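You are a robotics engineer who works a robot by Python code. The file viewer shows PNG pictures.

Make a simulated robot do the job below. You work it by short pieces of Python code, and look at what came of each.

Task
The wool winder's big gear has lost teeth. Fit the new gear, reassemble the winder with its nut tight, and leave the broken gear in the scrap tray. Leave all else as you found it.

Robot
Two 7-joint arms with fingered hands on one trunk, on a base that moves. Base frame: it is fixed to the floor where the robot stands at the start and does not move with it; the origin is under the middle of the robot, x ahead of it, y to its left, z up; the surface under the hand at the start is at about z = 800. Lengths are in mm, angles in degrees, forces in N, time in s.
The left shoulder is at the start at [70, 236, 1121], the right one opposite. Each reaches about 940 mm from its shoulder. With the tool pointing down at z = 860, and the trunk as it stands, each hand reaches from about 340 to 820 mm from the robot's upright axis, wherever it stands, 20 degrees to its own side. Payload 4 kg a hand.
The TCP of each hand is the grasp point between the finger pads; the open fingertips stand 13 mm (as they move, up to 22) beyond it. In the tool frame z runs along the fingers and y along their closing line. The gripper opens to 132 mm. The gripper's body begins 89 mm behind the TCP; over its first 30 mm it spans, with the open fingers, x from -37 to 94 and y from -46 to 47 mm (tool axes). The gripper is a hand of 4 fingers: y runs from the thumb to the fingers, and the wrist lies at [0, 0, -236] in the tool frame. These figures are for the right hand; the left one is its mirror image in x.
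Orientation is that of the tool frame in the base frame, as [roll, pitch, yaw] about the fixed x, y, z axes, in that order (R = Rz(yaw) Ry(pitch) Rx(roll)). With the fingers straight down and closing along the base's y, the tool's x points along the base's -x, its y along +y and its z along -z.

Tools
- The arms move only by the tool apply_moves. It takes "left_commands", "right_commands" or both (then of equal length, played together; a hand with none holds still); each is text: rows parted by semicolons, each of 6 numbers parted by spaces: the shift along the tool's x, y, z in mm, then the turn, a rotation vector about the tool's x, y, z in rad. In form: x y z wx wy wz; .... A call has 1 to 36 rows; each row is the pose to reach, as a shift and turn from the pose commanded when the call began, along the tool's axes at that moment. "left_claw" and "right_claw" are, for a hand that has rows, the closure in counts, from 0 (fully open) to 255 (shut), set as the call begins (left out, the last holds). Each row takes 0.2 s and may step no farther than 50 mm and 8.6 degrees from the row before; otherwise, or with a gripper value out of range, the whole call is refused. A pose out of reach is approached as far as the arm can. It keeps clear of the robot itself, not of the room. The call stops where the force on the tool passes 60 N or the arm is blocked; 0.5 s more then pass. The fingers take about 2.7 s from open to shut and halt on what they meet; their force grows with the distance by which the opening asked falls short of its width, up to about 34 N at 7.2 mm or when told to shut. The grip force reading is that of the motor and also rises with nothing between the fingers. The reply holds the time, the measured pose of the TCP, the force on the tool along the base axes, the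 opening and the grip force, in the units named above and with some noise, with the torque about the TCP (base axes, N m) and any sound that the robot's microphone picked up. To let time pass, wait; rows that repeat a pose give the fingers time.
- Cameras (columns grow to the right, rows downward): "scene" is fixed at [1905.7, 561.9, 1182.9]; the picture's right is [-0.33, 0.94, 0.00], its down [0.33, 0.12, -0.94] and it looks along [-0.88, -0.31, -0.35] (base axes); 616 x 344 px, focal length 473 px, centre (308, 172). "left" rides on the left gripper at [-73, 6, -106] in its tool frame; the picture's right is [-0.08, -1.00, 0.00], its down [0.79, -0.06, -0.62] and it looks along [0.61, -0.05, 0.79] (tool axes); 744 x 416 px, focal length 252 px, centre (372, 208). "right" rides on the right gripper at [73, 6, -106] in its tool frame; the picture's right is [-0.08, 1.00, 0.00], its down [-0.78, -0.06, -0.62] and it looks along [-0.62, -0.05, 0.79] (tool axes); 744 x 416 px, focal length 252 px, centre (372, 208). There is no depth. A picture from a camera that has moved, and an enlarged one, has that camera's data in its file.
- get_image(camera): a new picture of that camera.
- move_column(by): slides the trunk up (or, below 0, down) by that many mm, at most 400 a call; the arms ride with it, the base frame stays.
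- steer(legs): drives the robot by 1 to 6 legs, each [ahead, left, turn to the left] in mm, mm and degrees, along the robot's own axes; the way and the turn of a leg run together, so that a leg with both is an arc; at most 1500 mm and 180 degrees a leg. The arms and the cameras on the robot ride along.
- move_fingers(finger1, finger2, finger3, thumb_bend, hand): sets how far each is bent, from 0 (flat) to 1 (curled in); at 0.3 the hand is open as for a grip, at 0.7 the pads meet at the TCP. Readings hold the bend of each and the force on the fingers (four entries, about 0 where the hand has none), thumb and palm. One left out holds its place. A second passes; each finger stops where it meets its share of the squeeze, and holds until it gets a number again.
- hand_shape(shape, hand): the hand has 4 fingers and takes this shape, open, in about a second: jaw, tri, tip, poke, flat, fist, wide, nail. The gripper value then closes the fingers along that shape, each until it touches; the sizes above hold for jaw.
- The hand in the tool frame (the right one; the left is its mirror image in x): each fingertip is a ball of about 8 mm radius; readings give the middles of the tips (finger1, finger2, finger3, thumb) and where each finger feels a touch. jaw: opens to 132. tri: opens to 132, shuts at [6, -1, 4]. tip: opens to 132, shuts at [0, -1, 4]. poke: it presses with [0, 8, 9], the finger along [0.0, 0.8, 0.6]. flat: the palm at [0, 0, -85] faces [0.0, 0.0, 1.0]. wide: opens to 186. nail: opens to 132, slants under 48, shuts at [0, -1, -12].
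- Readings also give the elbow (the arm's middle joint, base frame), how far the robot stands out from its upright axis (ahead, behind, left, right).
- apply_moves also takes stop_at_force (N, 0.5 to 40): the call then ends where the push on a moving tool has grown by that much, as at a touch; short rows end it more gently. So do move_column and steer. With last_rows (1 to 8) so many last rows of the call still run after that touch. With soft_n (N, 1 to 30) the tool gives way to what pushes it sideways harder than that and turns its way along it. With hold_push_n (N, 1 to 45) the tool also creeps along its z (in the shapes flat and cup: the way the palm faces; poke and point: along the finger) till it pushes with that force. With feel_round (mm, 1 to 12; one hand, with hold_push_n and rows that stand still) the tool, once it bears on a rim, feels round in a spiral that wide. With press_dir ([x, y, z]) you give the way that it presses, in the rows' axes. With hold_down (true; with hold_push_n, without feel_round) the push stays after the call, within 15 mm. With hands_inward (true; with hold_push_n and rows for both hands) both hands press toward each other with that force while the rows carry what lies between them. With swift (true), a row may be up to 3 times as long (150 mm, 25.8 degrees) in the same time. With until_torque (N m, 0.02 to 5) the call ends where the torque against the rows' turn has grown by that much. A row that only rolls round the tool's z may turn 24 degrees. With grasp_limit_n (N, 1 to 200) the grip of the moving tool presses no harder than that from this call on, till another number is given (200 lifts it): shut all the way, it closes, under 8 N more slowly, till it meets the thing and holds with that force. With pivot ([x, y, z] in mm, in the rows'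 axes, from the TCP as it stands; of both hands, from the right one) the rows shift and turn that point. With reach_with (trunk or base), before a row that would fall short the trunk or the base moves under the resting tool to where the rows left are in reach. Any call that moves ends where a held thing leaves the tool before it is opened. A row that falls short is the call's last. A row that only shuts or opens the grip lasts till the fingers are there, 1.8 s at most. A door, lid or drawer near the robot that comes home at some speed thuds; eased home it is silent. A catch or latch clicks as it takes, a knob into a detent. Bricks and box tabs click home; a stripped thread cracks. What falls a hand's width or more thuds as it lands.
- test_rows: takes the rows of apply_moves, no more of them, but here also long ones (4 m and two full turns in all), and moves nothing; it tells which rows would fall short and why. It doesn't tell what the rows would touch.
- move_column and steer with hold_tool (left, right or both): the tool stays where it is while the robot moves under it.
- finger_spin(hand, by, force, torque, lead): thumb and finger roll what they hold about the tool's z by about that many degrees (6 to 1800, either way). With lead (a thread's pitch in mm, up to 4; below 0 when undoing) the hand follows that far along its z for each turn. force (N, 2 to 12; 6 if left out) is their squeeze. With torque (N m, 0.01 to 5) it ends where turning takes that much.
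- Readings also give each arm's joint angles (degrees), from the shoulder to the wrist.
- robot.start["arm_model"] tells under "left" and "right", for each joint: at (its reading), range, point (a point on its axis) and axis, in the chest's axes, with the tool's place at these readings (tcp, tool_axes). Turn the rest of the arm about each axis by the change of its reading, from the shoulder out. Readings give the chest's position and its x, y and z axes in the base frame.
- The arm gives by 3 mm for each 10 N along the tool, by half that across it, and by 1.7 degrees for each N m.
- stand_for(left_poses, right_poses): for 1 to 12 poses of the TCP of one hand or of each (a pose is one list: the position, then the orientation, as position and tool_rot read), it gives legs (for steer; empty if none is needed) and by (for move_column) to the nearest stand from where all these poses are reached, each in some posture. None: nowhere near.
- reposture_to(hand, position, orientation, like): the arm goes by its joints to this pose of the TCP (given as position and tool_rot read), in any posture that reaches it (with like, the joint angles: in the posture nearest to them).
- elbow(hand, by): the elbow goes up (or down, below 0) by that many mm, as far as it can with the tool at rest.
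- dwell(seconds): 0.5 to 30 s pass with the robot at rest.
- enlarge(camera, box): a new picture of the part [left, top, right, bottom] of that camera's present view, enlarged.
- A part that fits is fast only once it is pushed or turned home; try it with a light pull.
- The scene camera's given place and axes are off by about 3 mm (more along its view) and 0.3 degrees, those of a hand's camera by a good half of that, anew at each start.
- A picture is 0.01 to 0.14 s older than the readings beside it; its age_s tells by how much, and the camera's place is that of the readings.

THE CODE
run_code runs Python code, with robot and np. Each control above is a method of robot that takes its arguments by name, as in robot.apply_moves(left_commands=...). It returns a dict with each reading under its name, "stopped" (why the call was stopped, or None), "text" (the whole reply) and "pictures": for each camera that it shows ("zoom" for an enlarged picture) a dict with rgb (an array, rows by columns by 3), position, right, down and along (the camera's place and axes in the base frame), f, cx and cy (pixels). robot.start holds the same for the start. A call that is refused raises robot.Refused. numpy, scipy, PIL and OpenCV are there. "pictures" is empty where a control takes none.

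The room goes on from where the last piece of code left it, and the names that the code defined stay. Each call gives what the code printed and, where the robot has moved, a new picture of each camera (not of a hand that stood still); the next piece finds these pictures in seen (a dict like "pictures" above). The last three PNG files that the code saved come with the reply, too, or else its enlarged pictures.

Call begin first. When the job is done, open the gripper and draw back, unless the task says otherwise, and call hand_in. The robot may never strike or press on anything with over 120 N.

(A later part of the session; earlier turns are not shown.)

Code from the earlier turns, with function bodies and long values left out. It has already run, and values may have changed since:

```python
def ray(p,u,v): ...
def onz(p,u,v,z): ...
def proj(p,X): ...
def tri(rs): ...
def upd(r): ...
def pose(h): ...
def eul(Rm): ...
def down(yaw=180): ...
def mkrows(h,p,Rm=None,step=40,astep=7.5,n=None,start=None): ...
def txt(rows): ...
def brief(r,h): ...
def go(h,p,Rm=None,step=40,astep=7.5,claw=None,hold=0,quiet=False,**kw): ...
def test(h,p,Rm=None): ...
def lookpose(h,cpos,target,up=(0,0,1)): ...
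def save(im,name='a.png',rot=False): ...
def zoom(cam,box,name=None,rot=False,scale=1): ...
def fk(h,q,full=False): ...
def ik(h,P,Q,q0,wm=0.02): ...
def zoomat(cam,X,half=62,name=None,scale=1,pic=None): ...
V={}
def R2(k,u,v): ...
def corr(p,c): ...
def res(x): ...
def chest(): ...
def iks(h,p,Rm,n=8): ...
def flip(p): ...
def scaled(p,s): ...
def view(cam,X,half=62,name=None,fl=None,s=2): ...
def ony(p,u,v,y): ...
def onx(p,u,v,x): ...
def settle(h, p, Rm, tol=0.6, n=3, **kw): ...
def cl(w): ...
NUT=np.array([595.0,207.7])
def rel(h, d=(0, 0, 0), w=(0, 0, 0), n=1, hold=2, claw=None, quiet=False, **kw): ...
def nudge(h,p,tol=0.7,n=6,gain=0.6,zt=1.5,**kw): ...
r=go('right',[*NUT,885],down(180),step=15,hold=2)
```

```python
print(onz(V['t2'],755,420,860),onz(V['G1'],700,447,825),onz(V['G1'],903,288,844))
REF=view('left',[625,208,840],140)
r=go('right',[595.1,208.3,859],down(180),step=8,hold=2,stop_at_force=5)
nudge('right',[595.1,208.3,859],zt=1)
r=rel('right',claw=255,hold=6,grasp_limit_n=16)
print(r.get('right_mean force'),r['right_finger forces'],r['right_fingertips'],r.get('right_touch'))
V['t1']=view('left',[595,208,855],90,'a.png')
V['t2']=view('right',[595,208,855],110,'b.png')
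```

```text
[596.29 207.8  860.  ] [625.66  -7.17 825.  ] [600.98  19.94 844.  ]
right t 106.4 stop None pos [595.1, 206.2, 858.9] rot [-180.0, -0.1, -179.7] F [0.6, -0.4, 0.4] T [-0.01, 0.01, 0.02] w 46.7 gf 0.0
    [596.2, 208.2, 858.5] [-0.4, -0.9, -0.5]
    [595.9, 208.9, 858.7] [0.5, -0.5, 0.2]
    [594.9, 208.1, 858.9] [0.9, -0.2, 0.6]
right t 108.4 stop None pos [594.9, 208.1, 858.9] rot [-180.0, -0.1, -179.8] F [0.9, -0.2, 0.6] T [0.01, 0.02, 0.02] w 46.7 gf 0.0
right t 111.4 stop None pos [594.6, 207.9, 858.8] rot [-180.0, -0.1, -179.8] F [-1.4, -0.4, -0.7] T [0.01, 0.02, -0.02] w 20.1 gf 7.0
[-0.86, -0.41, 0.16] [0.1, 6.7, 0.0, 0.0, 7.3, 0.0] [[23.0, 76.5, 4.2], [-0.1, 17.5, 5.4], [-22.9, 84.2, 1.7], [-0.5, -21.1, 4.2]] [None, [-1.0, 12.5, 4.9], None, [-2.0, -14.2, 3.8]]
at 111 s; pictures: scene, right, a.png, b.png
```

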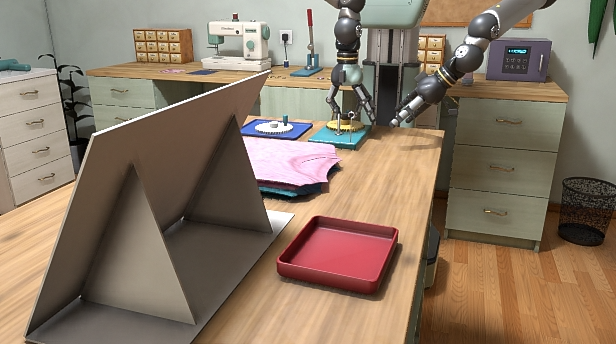

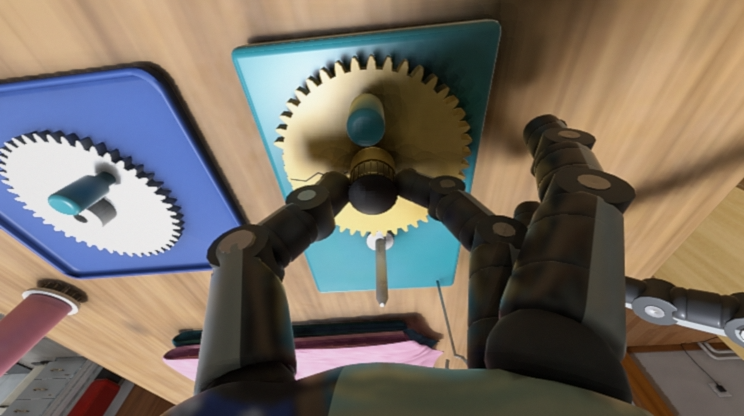

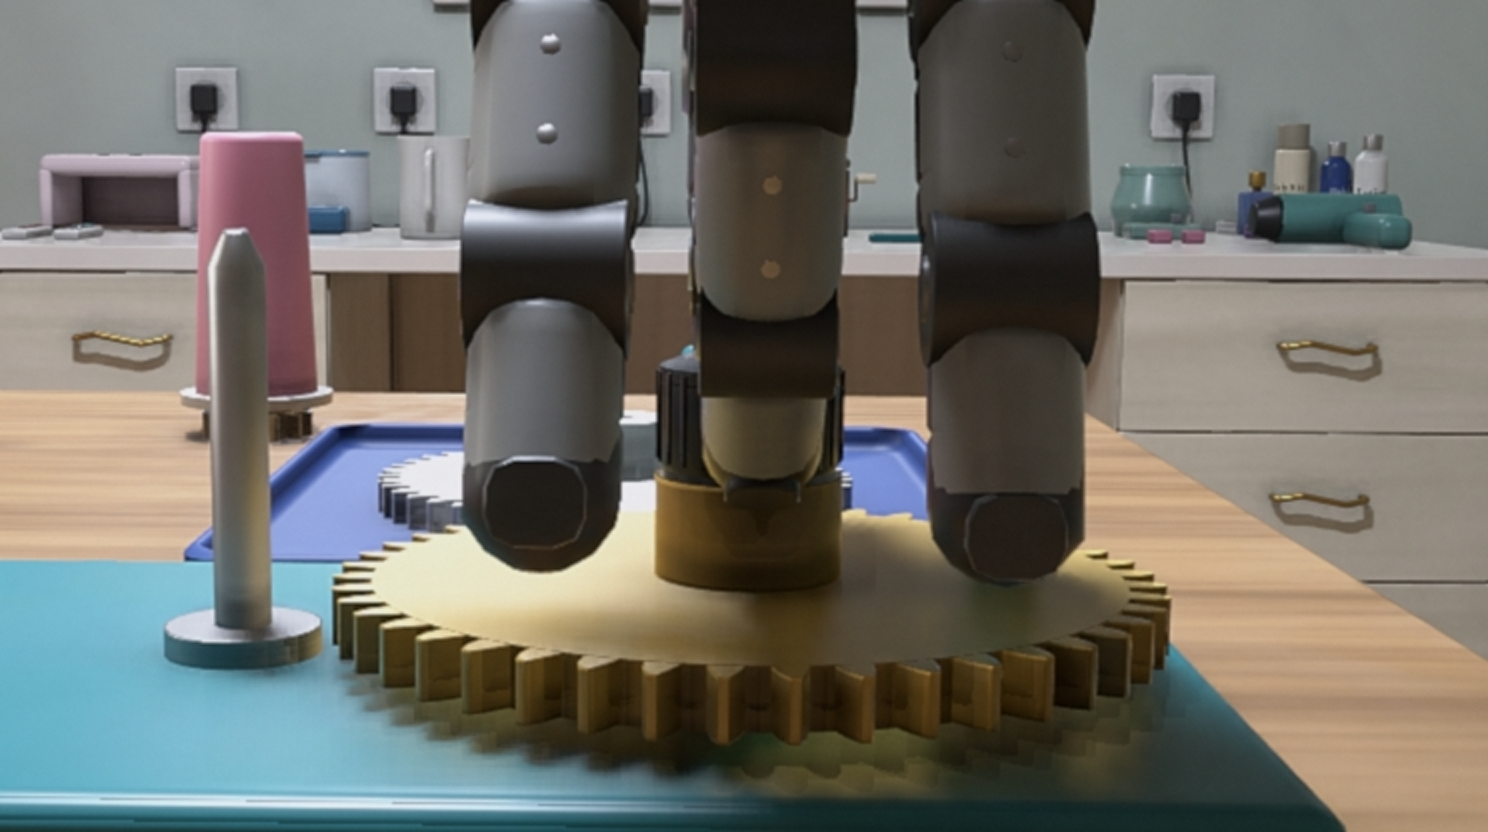

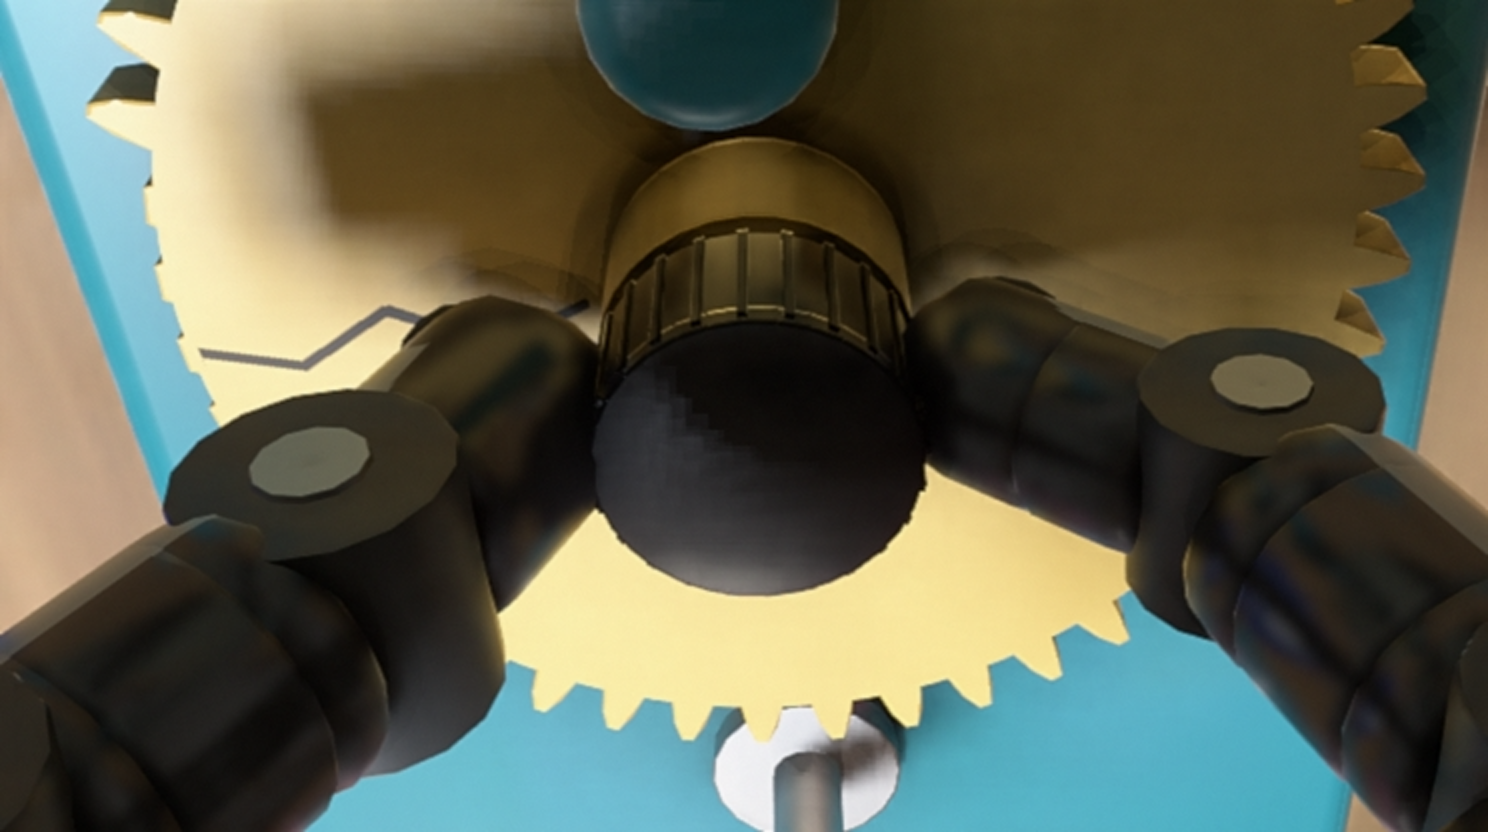

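```python
def meanT(h,n=4):
    T=[];F=[]
    for i in range(n):
        r=upd(robot.dwell(seconds=0.5));T.append(r[h+'_torque']);F.append(r[h+'_mean force'])
    return np.mean(T,0),np.mean(F,0)
np.set_printoptions(precision=3,suppress=True)
print(meanT('right'))
for i in range(6):
    r=rel('right',w=(0,0,3),n=2,hold=1,quiet=True)
    print(r['right_tool_rot'],r['right_position'],meanT('right',3),r['right_finger forces'],r['right_fingertips'][1],r['right_fingertips'][3])
V['t1']=view('left',[625,208,840],140,'a.png')
V['t2']=view('right',[595,208,855],110,'b.png')
```

```text
(array([0.003, 0.005, 0.003]), array([-1.355, -0.815, -0.095]))
[-180.0, -0.3, -177.1] [593.5, 208.8, 859.4] (array([ 0.003,  0.02 , -0.02 ]), array([-2.683, -2.093,  0.247])) [0.1, 12.0, 0.0, 0.1, 14.7, 0.0] [0.4, 15.7, 5.3] [1.3, -20.7, 3.7]
[180.0, 0.1, -174.0] [593.5, 208.4, 859.3] (array([ 0.007,  0.007, -0.033]), array([-2.087, -0.45 ,  0.097])) [0.0, 13.2, 0.0, 0.0, 15.2, 0.0] [0.4, 15.7, 5.3] [1.3, -20.7, 3.7]
[-179.8, -0.2, -170.8] [593.7, 208.4, 859.2] (array([ 0.017, -0.003, -0.107]), array([-0.873, -2.207, -0.163])) [0.0, 12.3, 0.0, 0.0, 15.2, 0.1] [0.4, 15.7, 5.3] [1.3, -20.7, 3.7]
[-179.8, 0.2, -168.0] [594.0, 208.5, 859.6] (array([ 0.013, -0.003, -0.107]), array([-1.107, -2.343, -1.327])) [0.0, 11.6, 0.1, 0.0, 13.4, 0.1] [0.4, 15.7, 5.3] [1.3, -20.7, 3.7]
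[-179.8, 0.0, -165.1] [594.1, 208.7, 860.3] (array([ 0.017, -0.01 , -0.127]), array([ 0.59 , -2.837, -0.247])) [0.1, 11.5, 0.0, 0.0, 14.5, 0.0] [0.4, 15.7, 5.3] [-1.2, -19.3, 2.5]
[-179.9, -0.2, -162.4] [594.2, 208.4, 860.1] (array([ 0.03 ,  0.013, -0.173]), array([-1.177, -2.767,  0.09 ])) [0.0, 12.5, 0.1, 0.1, 15.4, 0.1] [0.4, 15.7, 5.3] [-1.2, -19.3, 2.5]
at 127 s; pictures: scene, right, a.png, b.png
```

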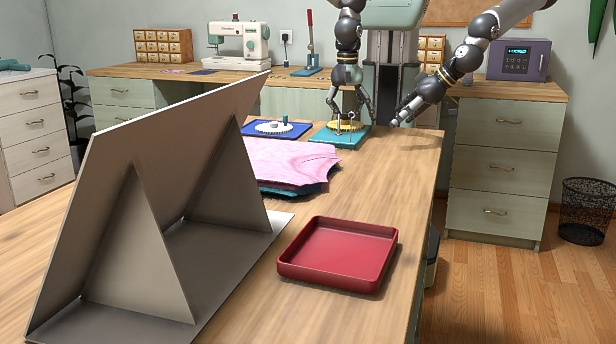

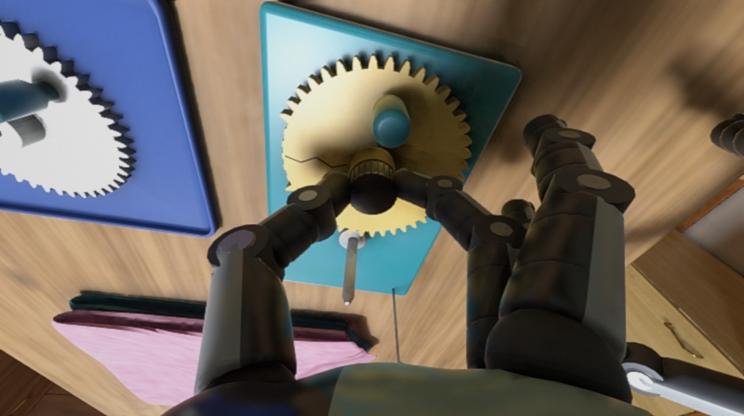

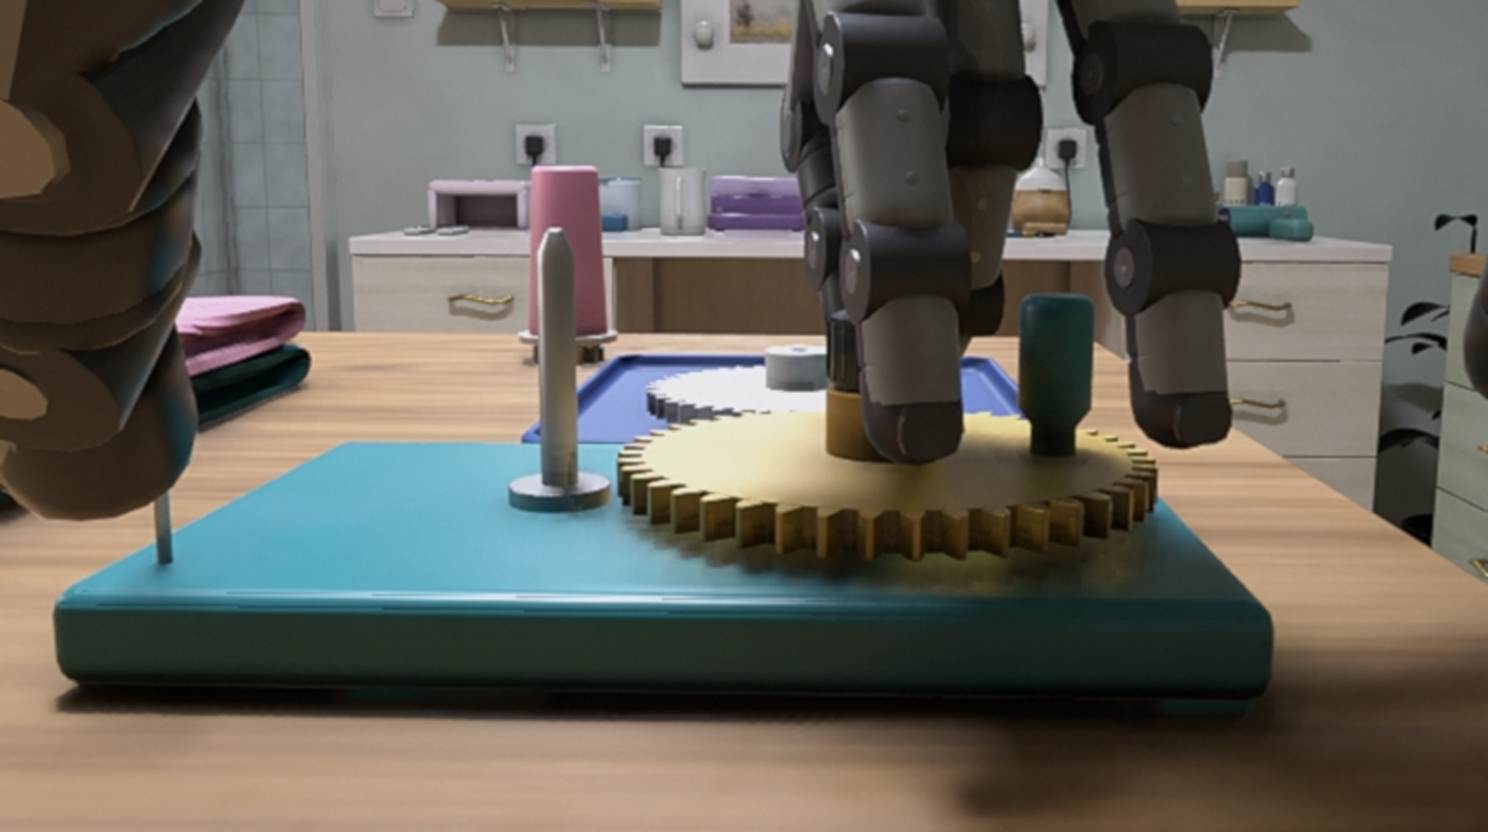

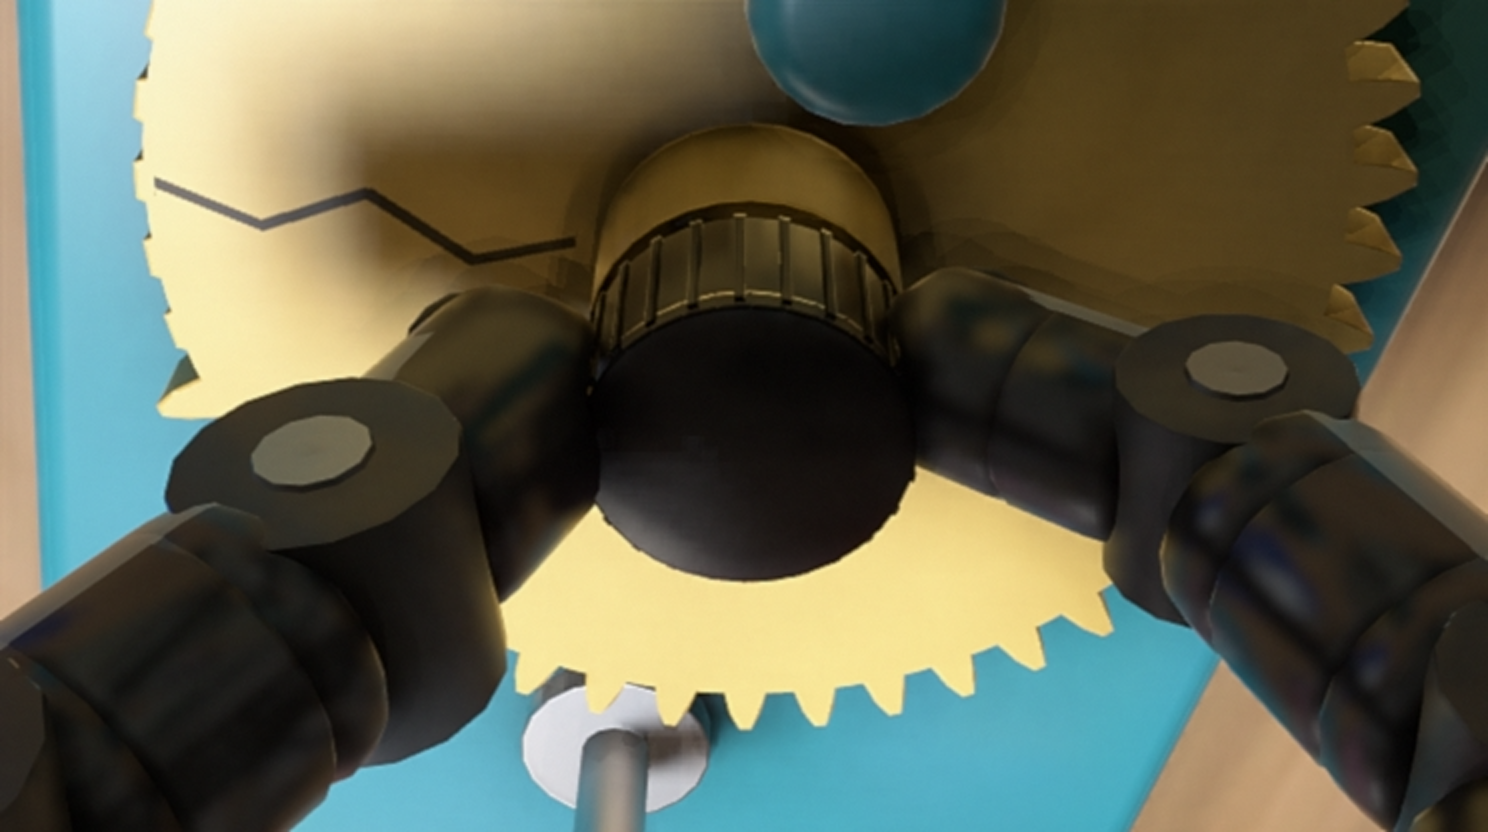

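```python
for i in range(6):
    r=rel('right',w=(0,0,3),n=2,hold=1,quiet=True)
    print(r['right_tool_rot'],r['right_position'],meanT('right',2),r['right_finger forces'],r['right_fingertips'][1],r['right_fingertips'][3])
V['t1']=view('left',[625,208,840],140,'a.png')
V['t2']=view('right',[595,208,855],110,'b.png')
```

```text
[-179.9, 0.1, -159.3] [593.1, 208.6, 859.1] (array([ 0.04 ,  0.035, -0.215]), array([-1.45 , -2.465, -0.055])) [0.0, 13.0, 0.0, 0.0, 15.5, 0.0] [0.4, 15.7, 5.3] [0.1, -18.3, 3.0]
[179.9, -0.1, -156.5] [593.0, 208.6, 859.1] (array([ 0.05 ,  0.   , -0.225]), array([-2.975, -3.325,  0.07 ])) [0.0, 13.2, 0.0, 0.1, 16.3, 0.1] [0.4, 15.7, 5.3] [0.1, -18.3, 3.0]
[179.7, -0.1, -153.6] [593.1, 208.5, 859.1] (array([ 0.06 ,  0.015, -0.255]), array([-3.005, -3.725, -0.015])) [0.0, 13.3, 0.0, 0.0, 16.5, 0.1] [0.4, 15.7, 5.3] [0.1, -18.3, 3.0]
[-179.9, 0.0, -150.7] [592.8, 208.4, 859.1] (array([ 0.06 ,  0.045, -0.25 ]), array([-2.41 , -4.735, -0.275])) [0.1, 12.9, 0.0, 0.0, 17.5, 0.0] [0.4, 15.7, 5.3] [0.1, -18.3, 3.0]
[179.9, -0.3, -147.4] [593.1, 208.4, 859.1] (array([ 0.05 ,  0.03 , -0.215]), array([-2.97 , -3.975,  0.015])) [0.0, 13.0, 0.0, 0.0, 16.8, 0.1] [0.4, 15.7, 5.3] [0.1, -18.3, 3.0]
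[179.9, -0.3, -144.7] [593.2, 208.4, 859.1] (array([ 0.05 ,  0.025, -0.195]), array([-3.025, -4.81 ,  0.26 ])) [0.0, 13.1, 0.0, 0.1, 16.5, 0.1] [0.4, 15.7, 5.3] [0.1, -18.3, 3.0]
at 137 s; pictures: scene, right, a.png, b.png
```

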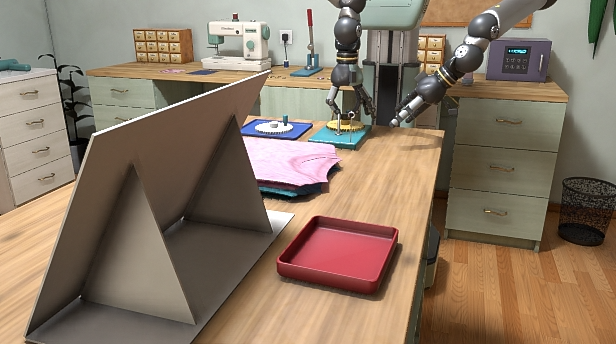

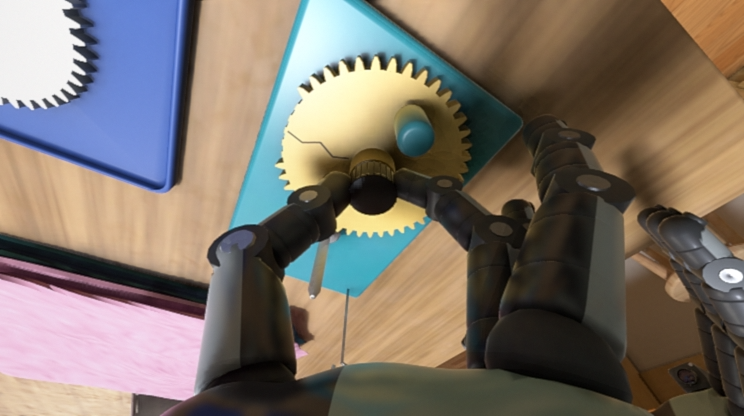

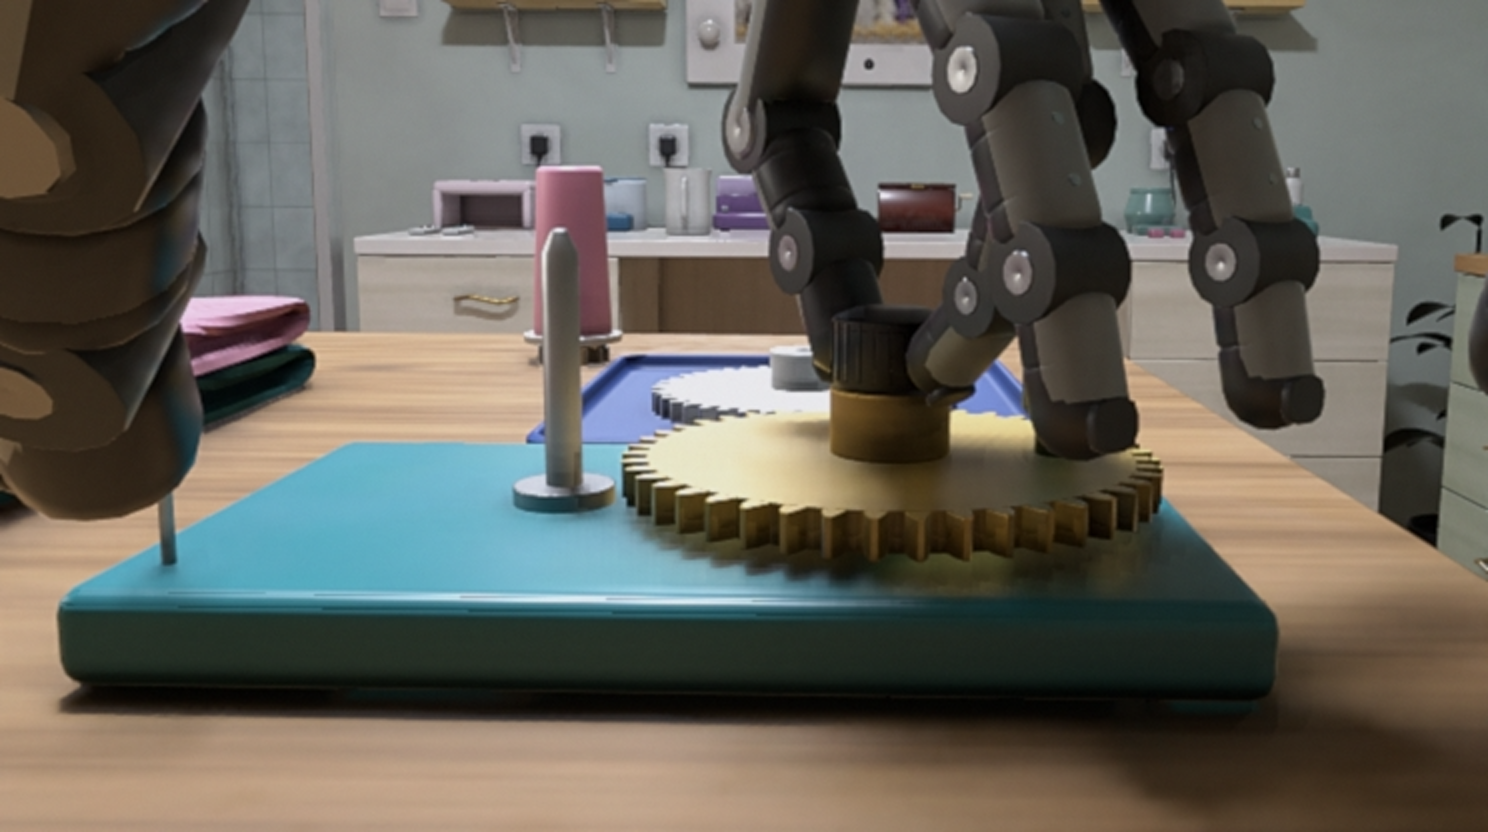

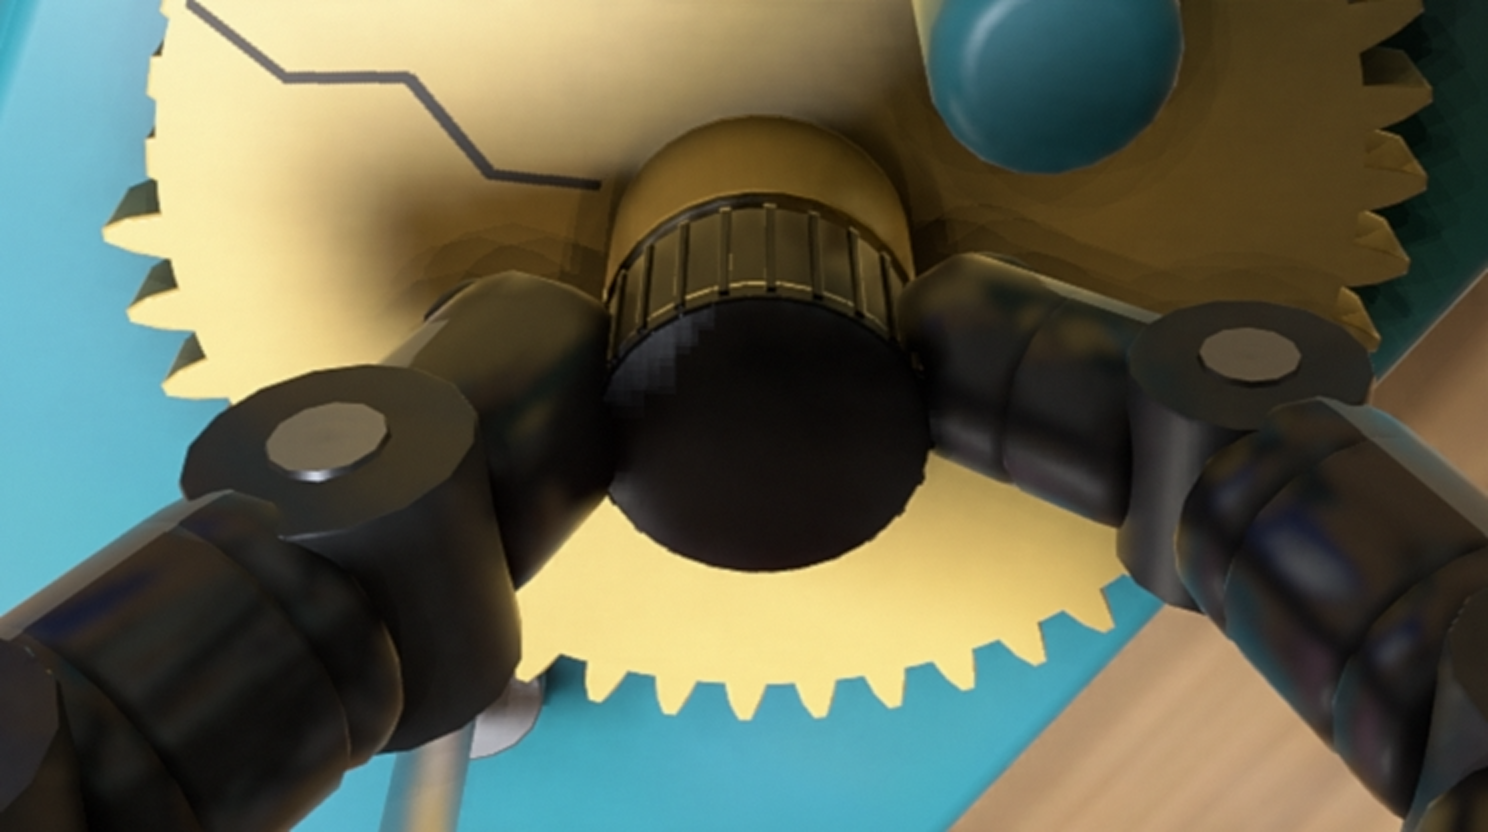

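```python
for i in range(4):
    r=rel('right',w=(0,0,3),n=2,hold=1,quiet=True)
    print(r['right_tool_rot'],r['right_position'],meanT('right',2),r['right_finger forces'])
V['t2']=view('right',[595,208,855],110,'b.png')
r=rel('right',claw=cl(40),hold=4)
NUT=np.array([595.9,207.5])
r=go('right',[595.9,208.3,859.5],down(-160),hold=2)
nudge('right',[595.7,208.3,859.5],zt=1)
V['t1']=view('left',[595,208,850],62,'a.png')
```

```text
[179.9, -0.2, -141.5] [593.3, 208.3, 859.0] (array([ 0.025,  0.05 , -0.145]), array([-3.005, -5.335,  0.29 ])) [0.0, 13.3, 0.1, 0.0, 16.3, 0.0]
[-180.0, 0.0, -138.2] [593.4, 208.2, 858.9] (array([ 0.04 ,  0.035, -0.115]), array([-3.225, -5.12 , -0.11 ])) [0.0, 13.9, 0.0, 0.0, 16.5, 0.1]
[179.9, -0.1, -134.8] [593.5, 208.1, 858.9] (array([ 0.025,  0.05 , -0.075]), array([-2.285, -4.595, -0.135])) [0.0, 13.9, 0.0, 0.0, 16.4, 0.0]
[-179.7, -0.1, -132.0] [593.0, 208.4, 858.8] (array([ 0.   ,  0.005, -0.03 ]), array([-0.78 , -4.865,  0.02 ])) [0.0, 13.4, 0.1, 0.1, 16.2, 0.0]
right t 147.2 stop None pos [593.2, 209.0, 858.9] rot [-179.8, -0.1, -131.9] F [0.7, 0.8, 0.3] T [0.0, 0.0, 0.05] w 40.6 gf 0.1
right t 149.3 stop None pos [595.9, 207.3, 861.0] rot [179.9, -0.4, -159.6] F [0.0, -0.7, 1.0] T [-0.01, -0.01, 0.02] w 40.6 gf 0.1
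    [597.6, 208.1, 859.8] [1.0, -0.2, -0.2]
    [596.2, 208.1, 858.9] [-0.2, -0.1, 0.7]
right t 150.7 stop None pos [596.2, 208.1, 858.9] rot [179.9, -0.3, -159.6] F [-0.2, -0.1, 0.7] T [0.0, 0.03, -0.03] w 40.6 gf 0.0
at 151 s; pictures: scene, right, b.png, a.png
```

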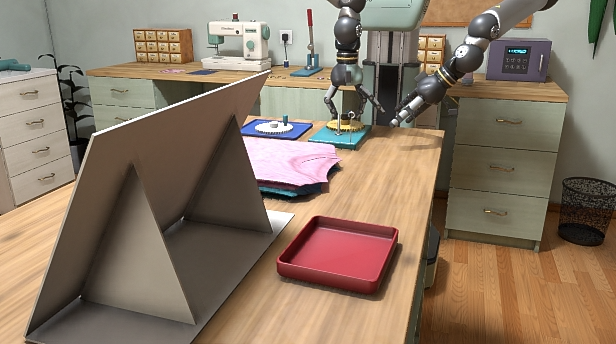

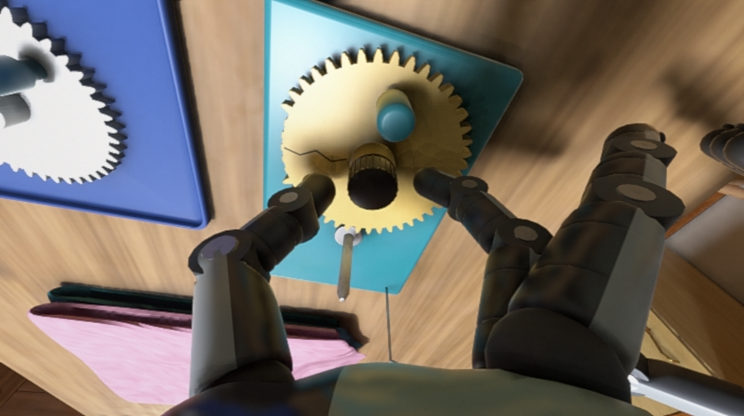

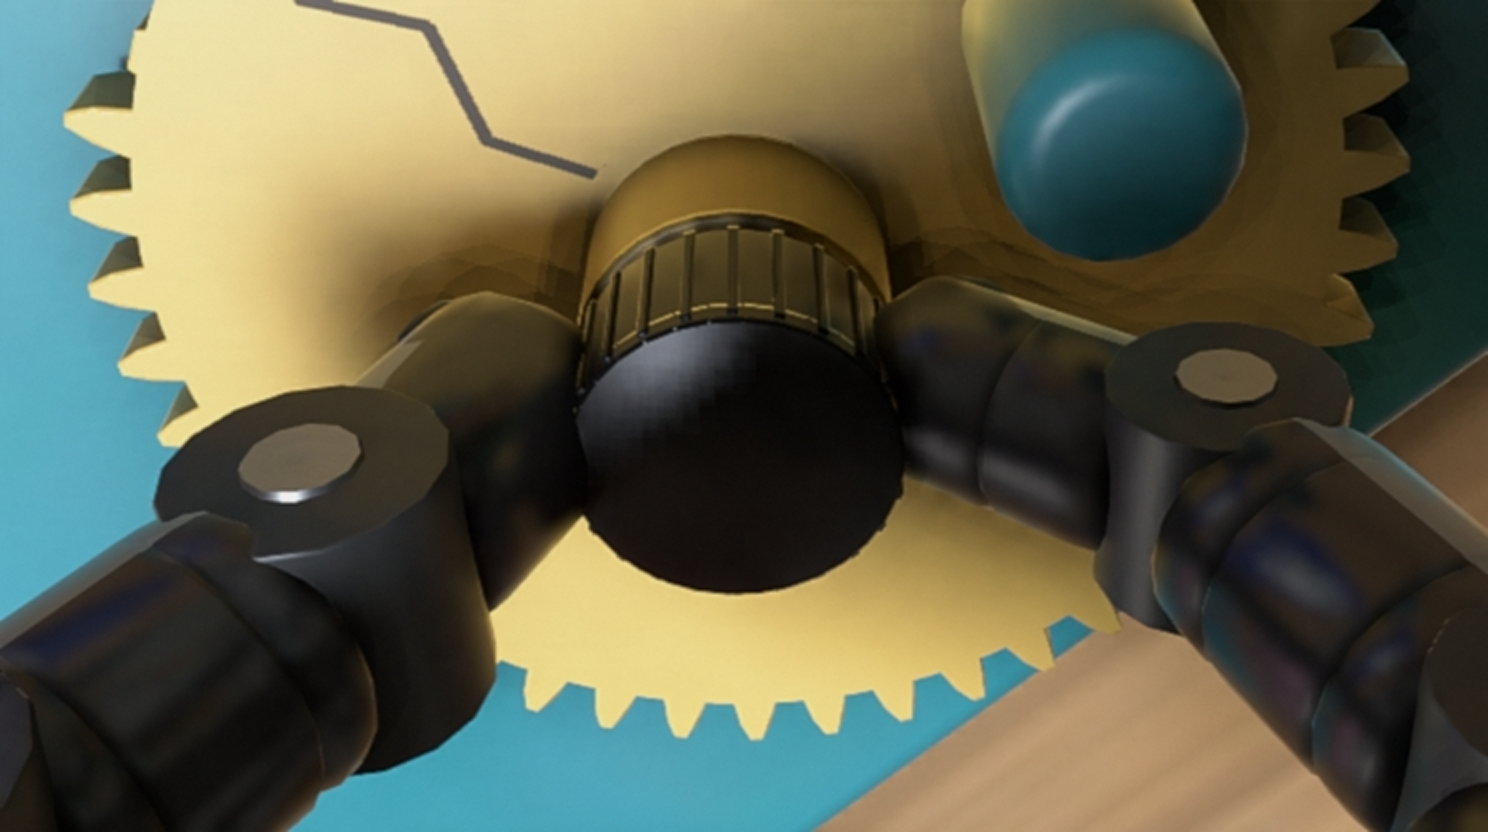

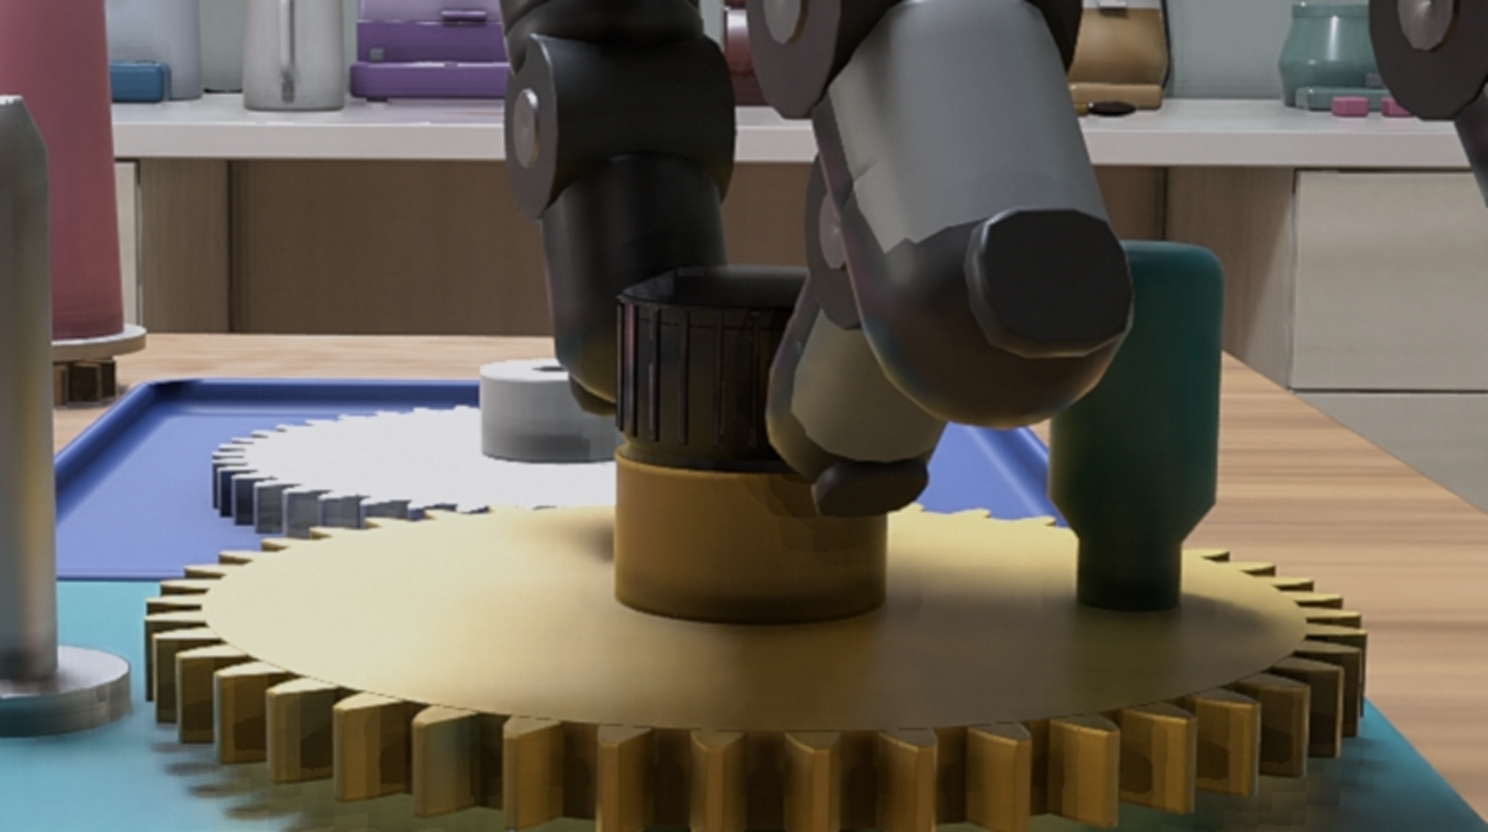

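```python
r=upd(robot.finger_spin(hand='right',by=-360,lead=-1.5,force=6));print(r['text'])
V['t3']=view('left',[595,208,850],62,'a.png')
```

```text
clock: 176.2
left_position: [601.3, 364.1, 863.2]
left_tool_rot: [-176.4, -43.6, -93.8]
left_contact_force: [0.7, 0.0, 0.5]
left_mean force: [0.02, 0.0, -0.07]
left_torque: [0.0, 0.04, -0.01]
left_gripper_width: 131.9
left_gripper_force: 0.0
left_shape: jaw
left_bend: [0.3, 0.3, 0.3, 0.3]
left_finger forces: [0.1, 0.0, 0.1, 0.0, 0.0, 0.0]
left_fingertips: [[-23.3, 74.5, 5.1], [-0.1, 74.1, 5.4], [22.9, 73.5, 5.4], [-0.6, -75.5, 3.5]]
left_joint angles: [77.2, 50.4, -97.6, 86.9, -44.0, 26.8, -51.3]
left_elbow: [342.1, 694.7, 1195.9]
right_position: [595.0, 207.1, 861.2]
right_tool_rot: [-180.0, 0.3, 19.9]
right_contact_force: [0.6, 0.6, 0.4]
right_mean force: [0.26, -0.13, -0.22]
right_torque: [0.0, -0.03, 0.0]
right_gripper_width: 27.1
right_gripper_force: 0.0
right_shape: tip
right_bend: [0.05, 0.61, 0.0, 0.62]
right_finger forces: [0.1, 0.0, 0.0, 0.0, 0.1, 0.0]
right_fingertips: [[23.2, 97.9, -7.5], [-0.3, 22.4, 5.6], [-22.8, 102.7, -13.2], [0.0, -24.3, 3.7]]
right_joint angles: [104.9, -0.9, -130.9, 79.6, -51.5, 21.6, -117.6]
right_elbow: [442.0, 7.2, 1322.2]
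trunk travel left (down, up): [-733.0, 207.0]
robot x, y, heading: [30.8, 212.1, -0.1]
stands out: [664.0, 288.0, 559.0, 303.0]
chest position: [37.5, 214.3, 1253.3]
chest axes: [[1.0, -0.0032, -0.0041], [0.0032, 1.0, -0.0014], [0.0041, 0.0014, 1.0]]
fingers rolled: -360.0
strokes: 3
at 176 s; pictures: scene, right, a.png
```

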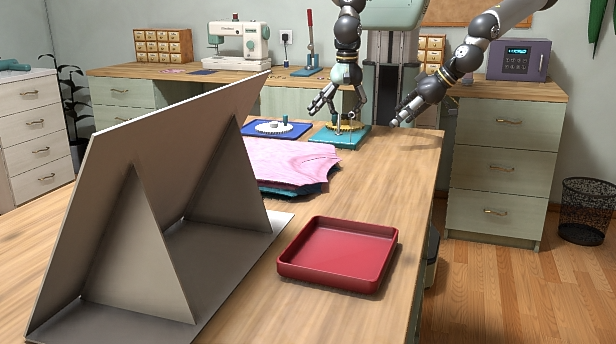

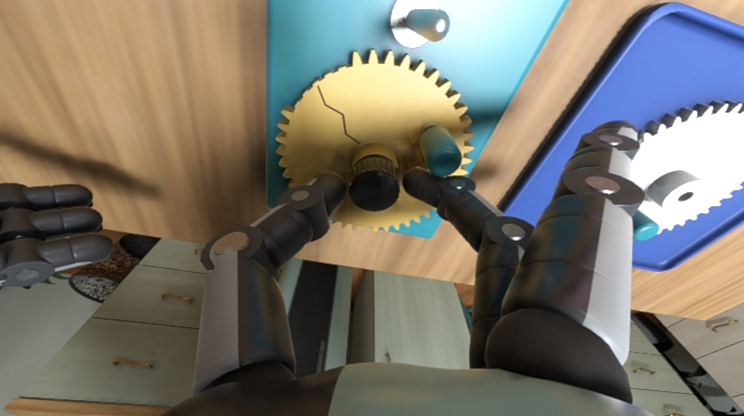

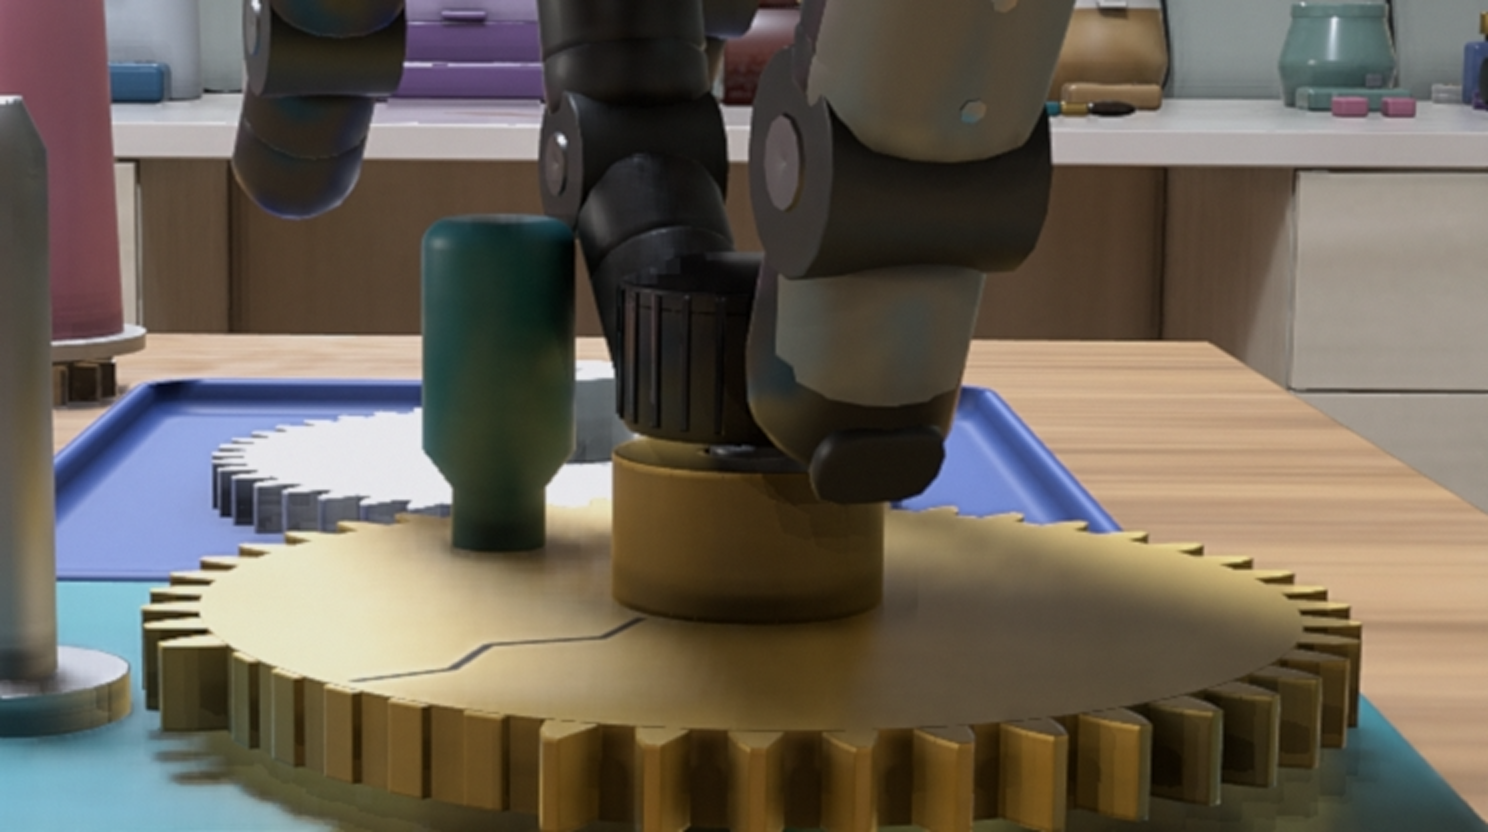

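```python
def roll(h,deg,hold=1,per=22,claw=None,**kw):
    # deg>0: counter-clockwise seen from above (tool z points down)
    n=int(np.ceil(abs(deg)/per));rows=[np.r_[0,0,0,0,0,-np.radians(deg)*(i+1)/n] for i in range(n)];rows+=[rows[-1]]*hold
    a={h+'_commands':txt(rows)}
    if claw is not None:a[h+'_claw']=claw
    return upd(robot.apply_moves(**a,**kw))
def qn(h,p,tol=0.9,n=4,gain=0.7,zt=1.2):
    p=np.array(p,float)
    for i in range(n):
        e=p-pose(h)[0]
        if np.linalg.norm(e[:2])<tol and abs(e[2])<zt: break
        r=rel(h,e*gain,quiet=True,hold=1)
        if r['stopped']: print(r['stopped']);break
def undo(z,ang=105):
    r=rel('right',claw=cl(36),hold=1,quiet=True)
    r=roll('right',-ang)
    qn('right',[*NUT,z])
    r=rel('right',claw=255,hold=4,grasp_limit_n=8,quiet=True)
    g=r['right_finger forces']
    r=roll('right',ang,hold=2);brief(r,'right');print('   ',g,r['right_finger forces'],r.get('right_touch'))
    return r
zN=860.5
for i in range(4):
    r=undo(zN);zN+=0.44
    if r['stopped']:break
V['t3']=view('left',[595,208,850],62,'a.png')
```

```text
right t 182.6 stop None pos [596.0, 207.0, 860.5] rot [180.0, 0.4, 20.0] F [2.2, 0.1, -0.3] T [-0.06, -0.01, -0.06] w 18.1 gf 7.7
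    [0.0, 7.5, 0.1, 0.1, 7.2, 0.0] [0.0, 8.1, 0.0, 0.0, 7.7, 0.0] [None, [0.5, 10.8, 5.4], None, [-0.1, -11.6, 1.7]]
right t 190.1 stop None pos [596.4, 207.0, 860.5] rot [179.9, 0.4, 20.1] F [0.6, 0.3, 0.2] T [-0.03, -0.04, -0.06] w 19.6 gf 8.9
    [0.0, 6.9, 0.0, 0.0, 7.3, 0.0] [0.0, 6.6, 0.1, 0.1, 7.1, 0.1] [None, [-1.4, 11.9, 5.2], None, [0.3, -11.9, 2.6]]
right t 197.1 stop None pos [595.0, 208.0, 859.9] rot [179.7, 0.2, 20.3] F [-0.9, 1.0, 0.1] T [0.0, -0.02, 0.02] w 20.1 gf 8.7
    [0.0, 7.5, 0.0, 0.0, 7.4, 0.0] [0.0, 7.3, 0.1, 0.0, 8.9, 0.0] [None, [0.1, 13.1, 5.3], None, [-0.3, -12.0, 4.4]]
right t 206.4 stop None pos [595.3, 207.7, 861.4] rot [179.9, 0.3, 20.0] F [-0.8, -1.3, -1.2] T [-0.02, -0.01, 0.01] w 17.4 gf 8.3
    [0.0, 7.4, 0.0, 0.1, 8.6, 0.0] [0.1, 8.6, 0.0, 0.0, 7.9, 0.0] [None, [0.5, 12.6, 4.9], None, [0.2, -11.6, 3.2]]
at 206 s; pictures: scene, right, a.png
```

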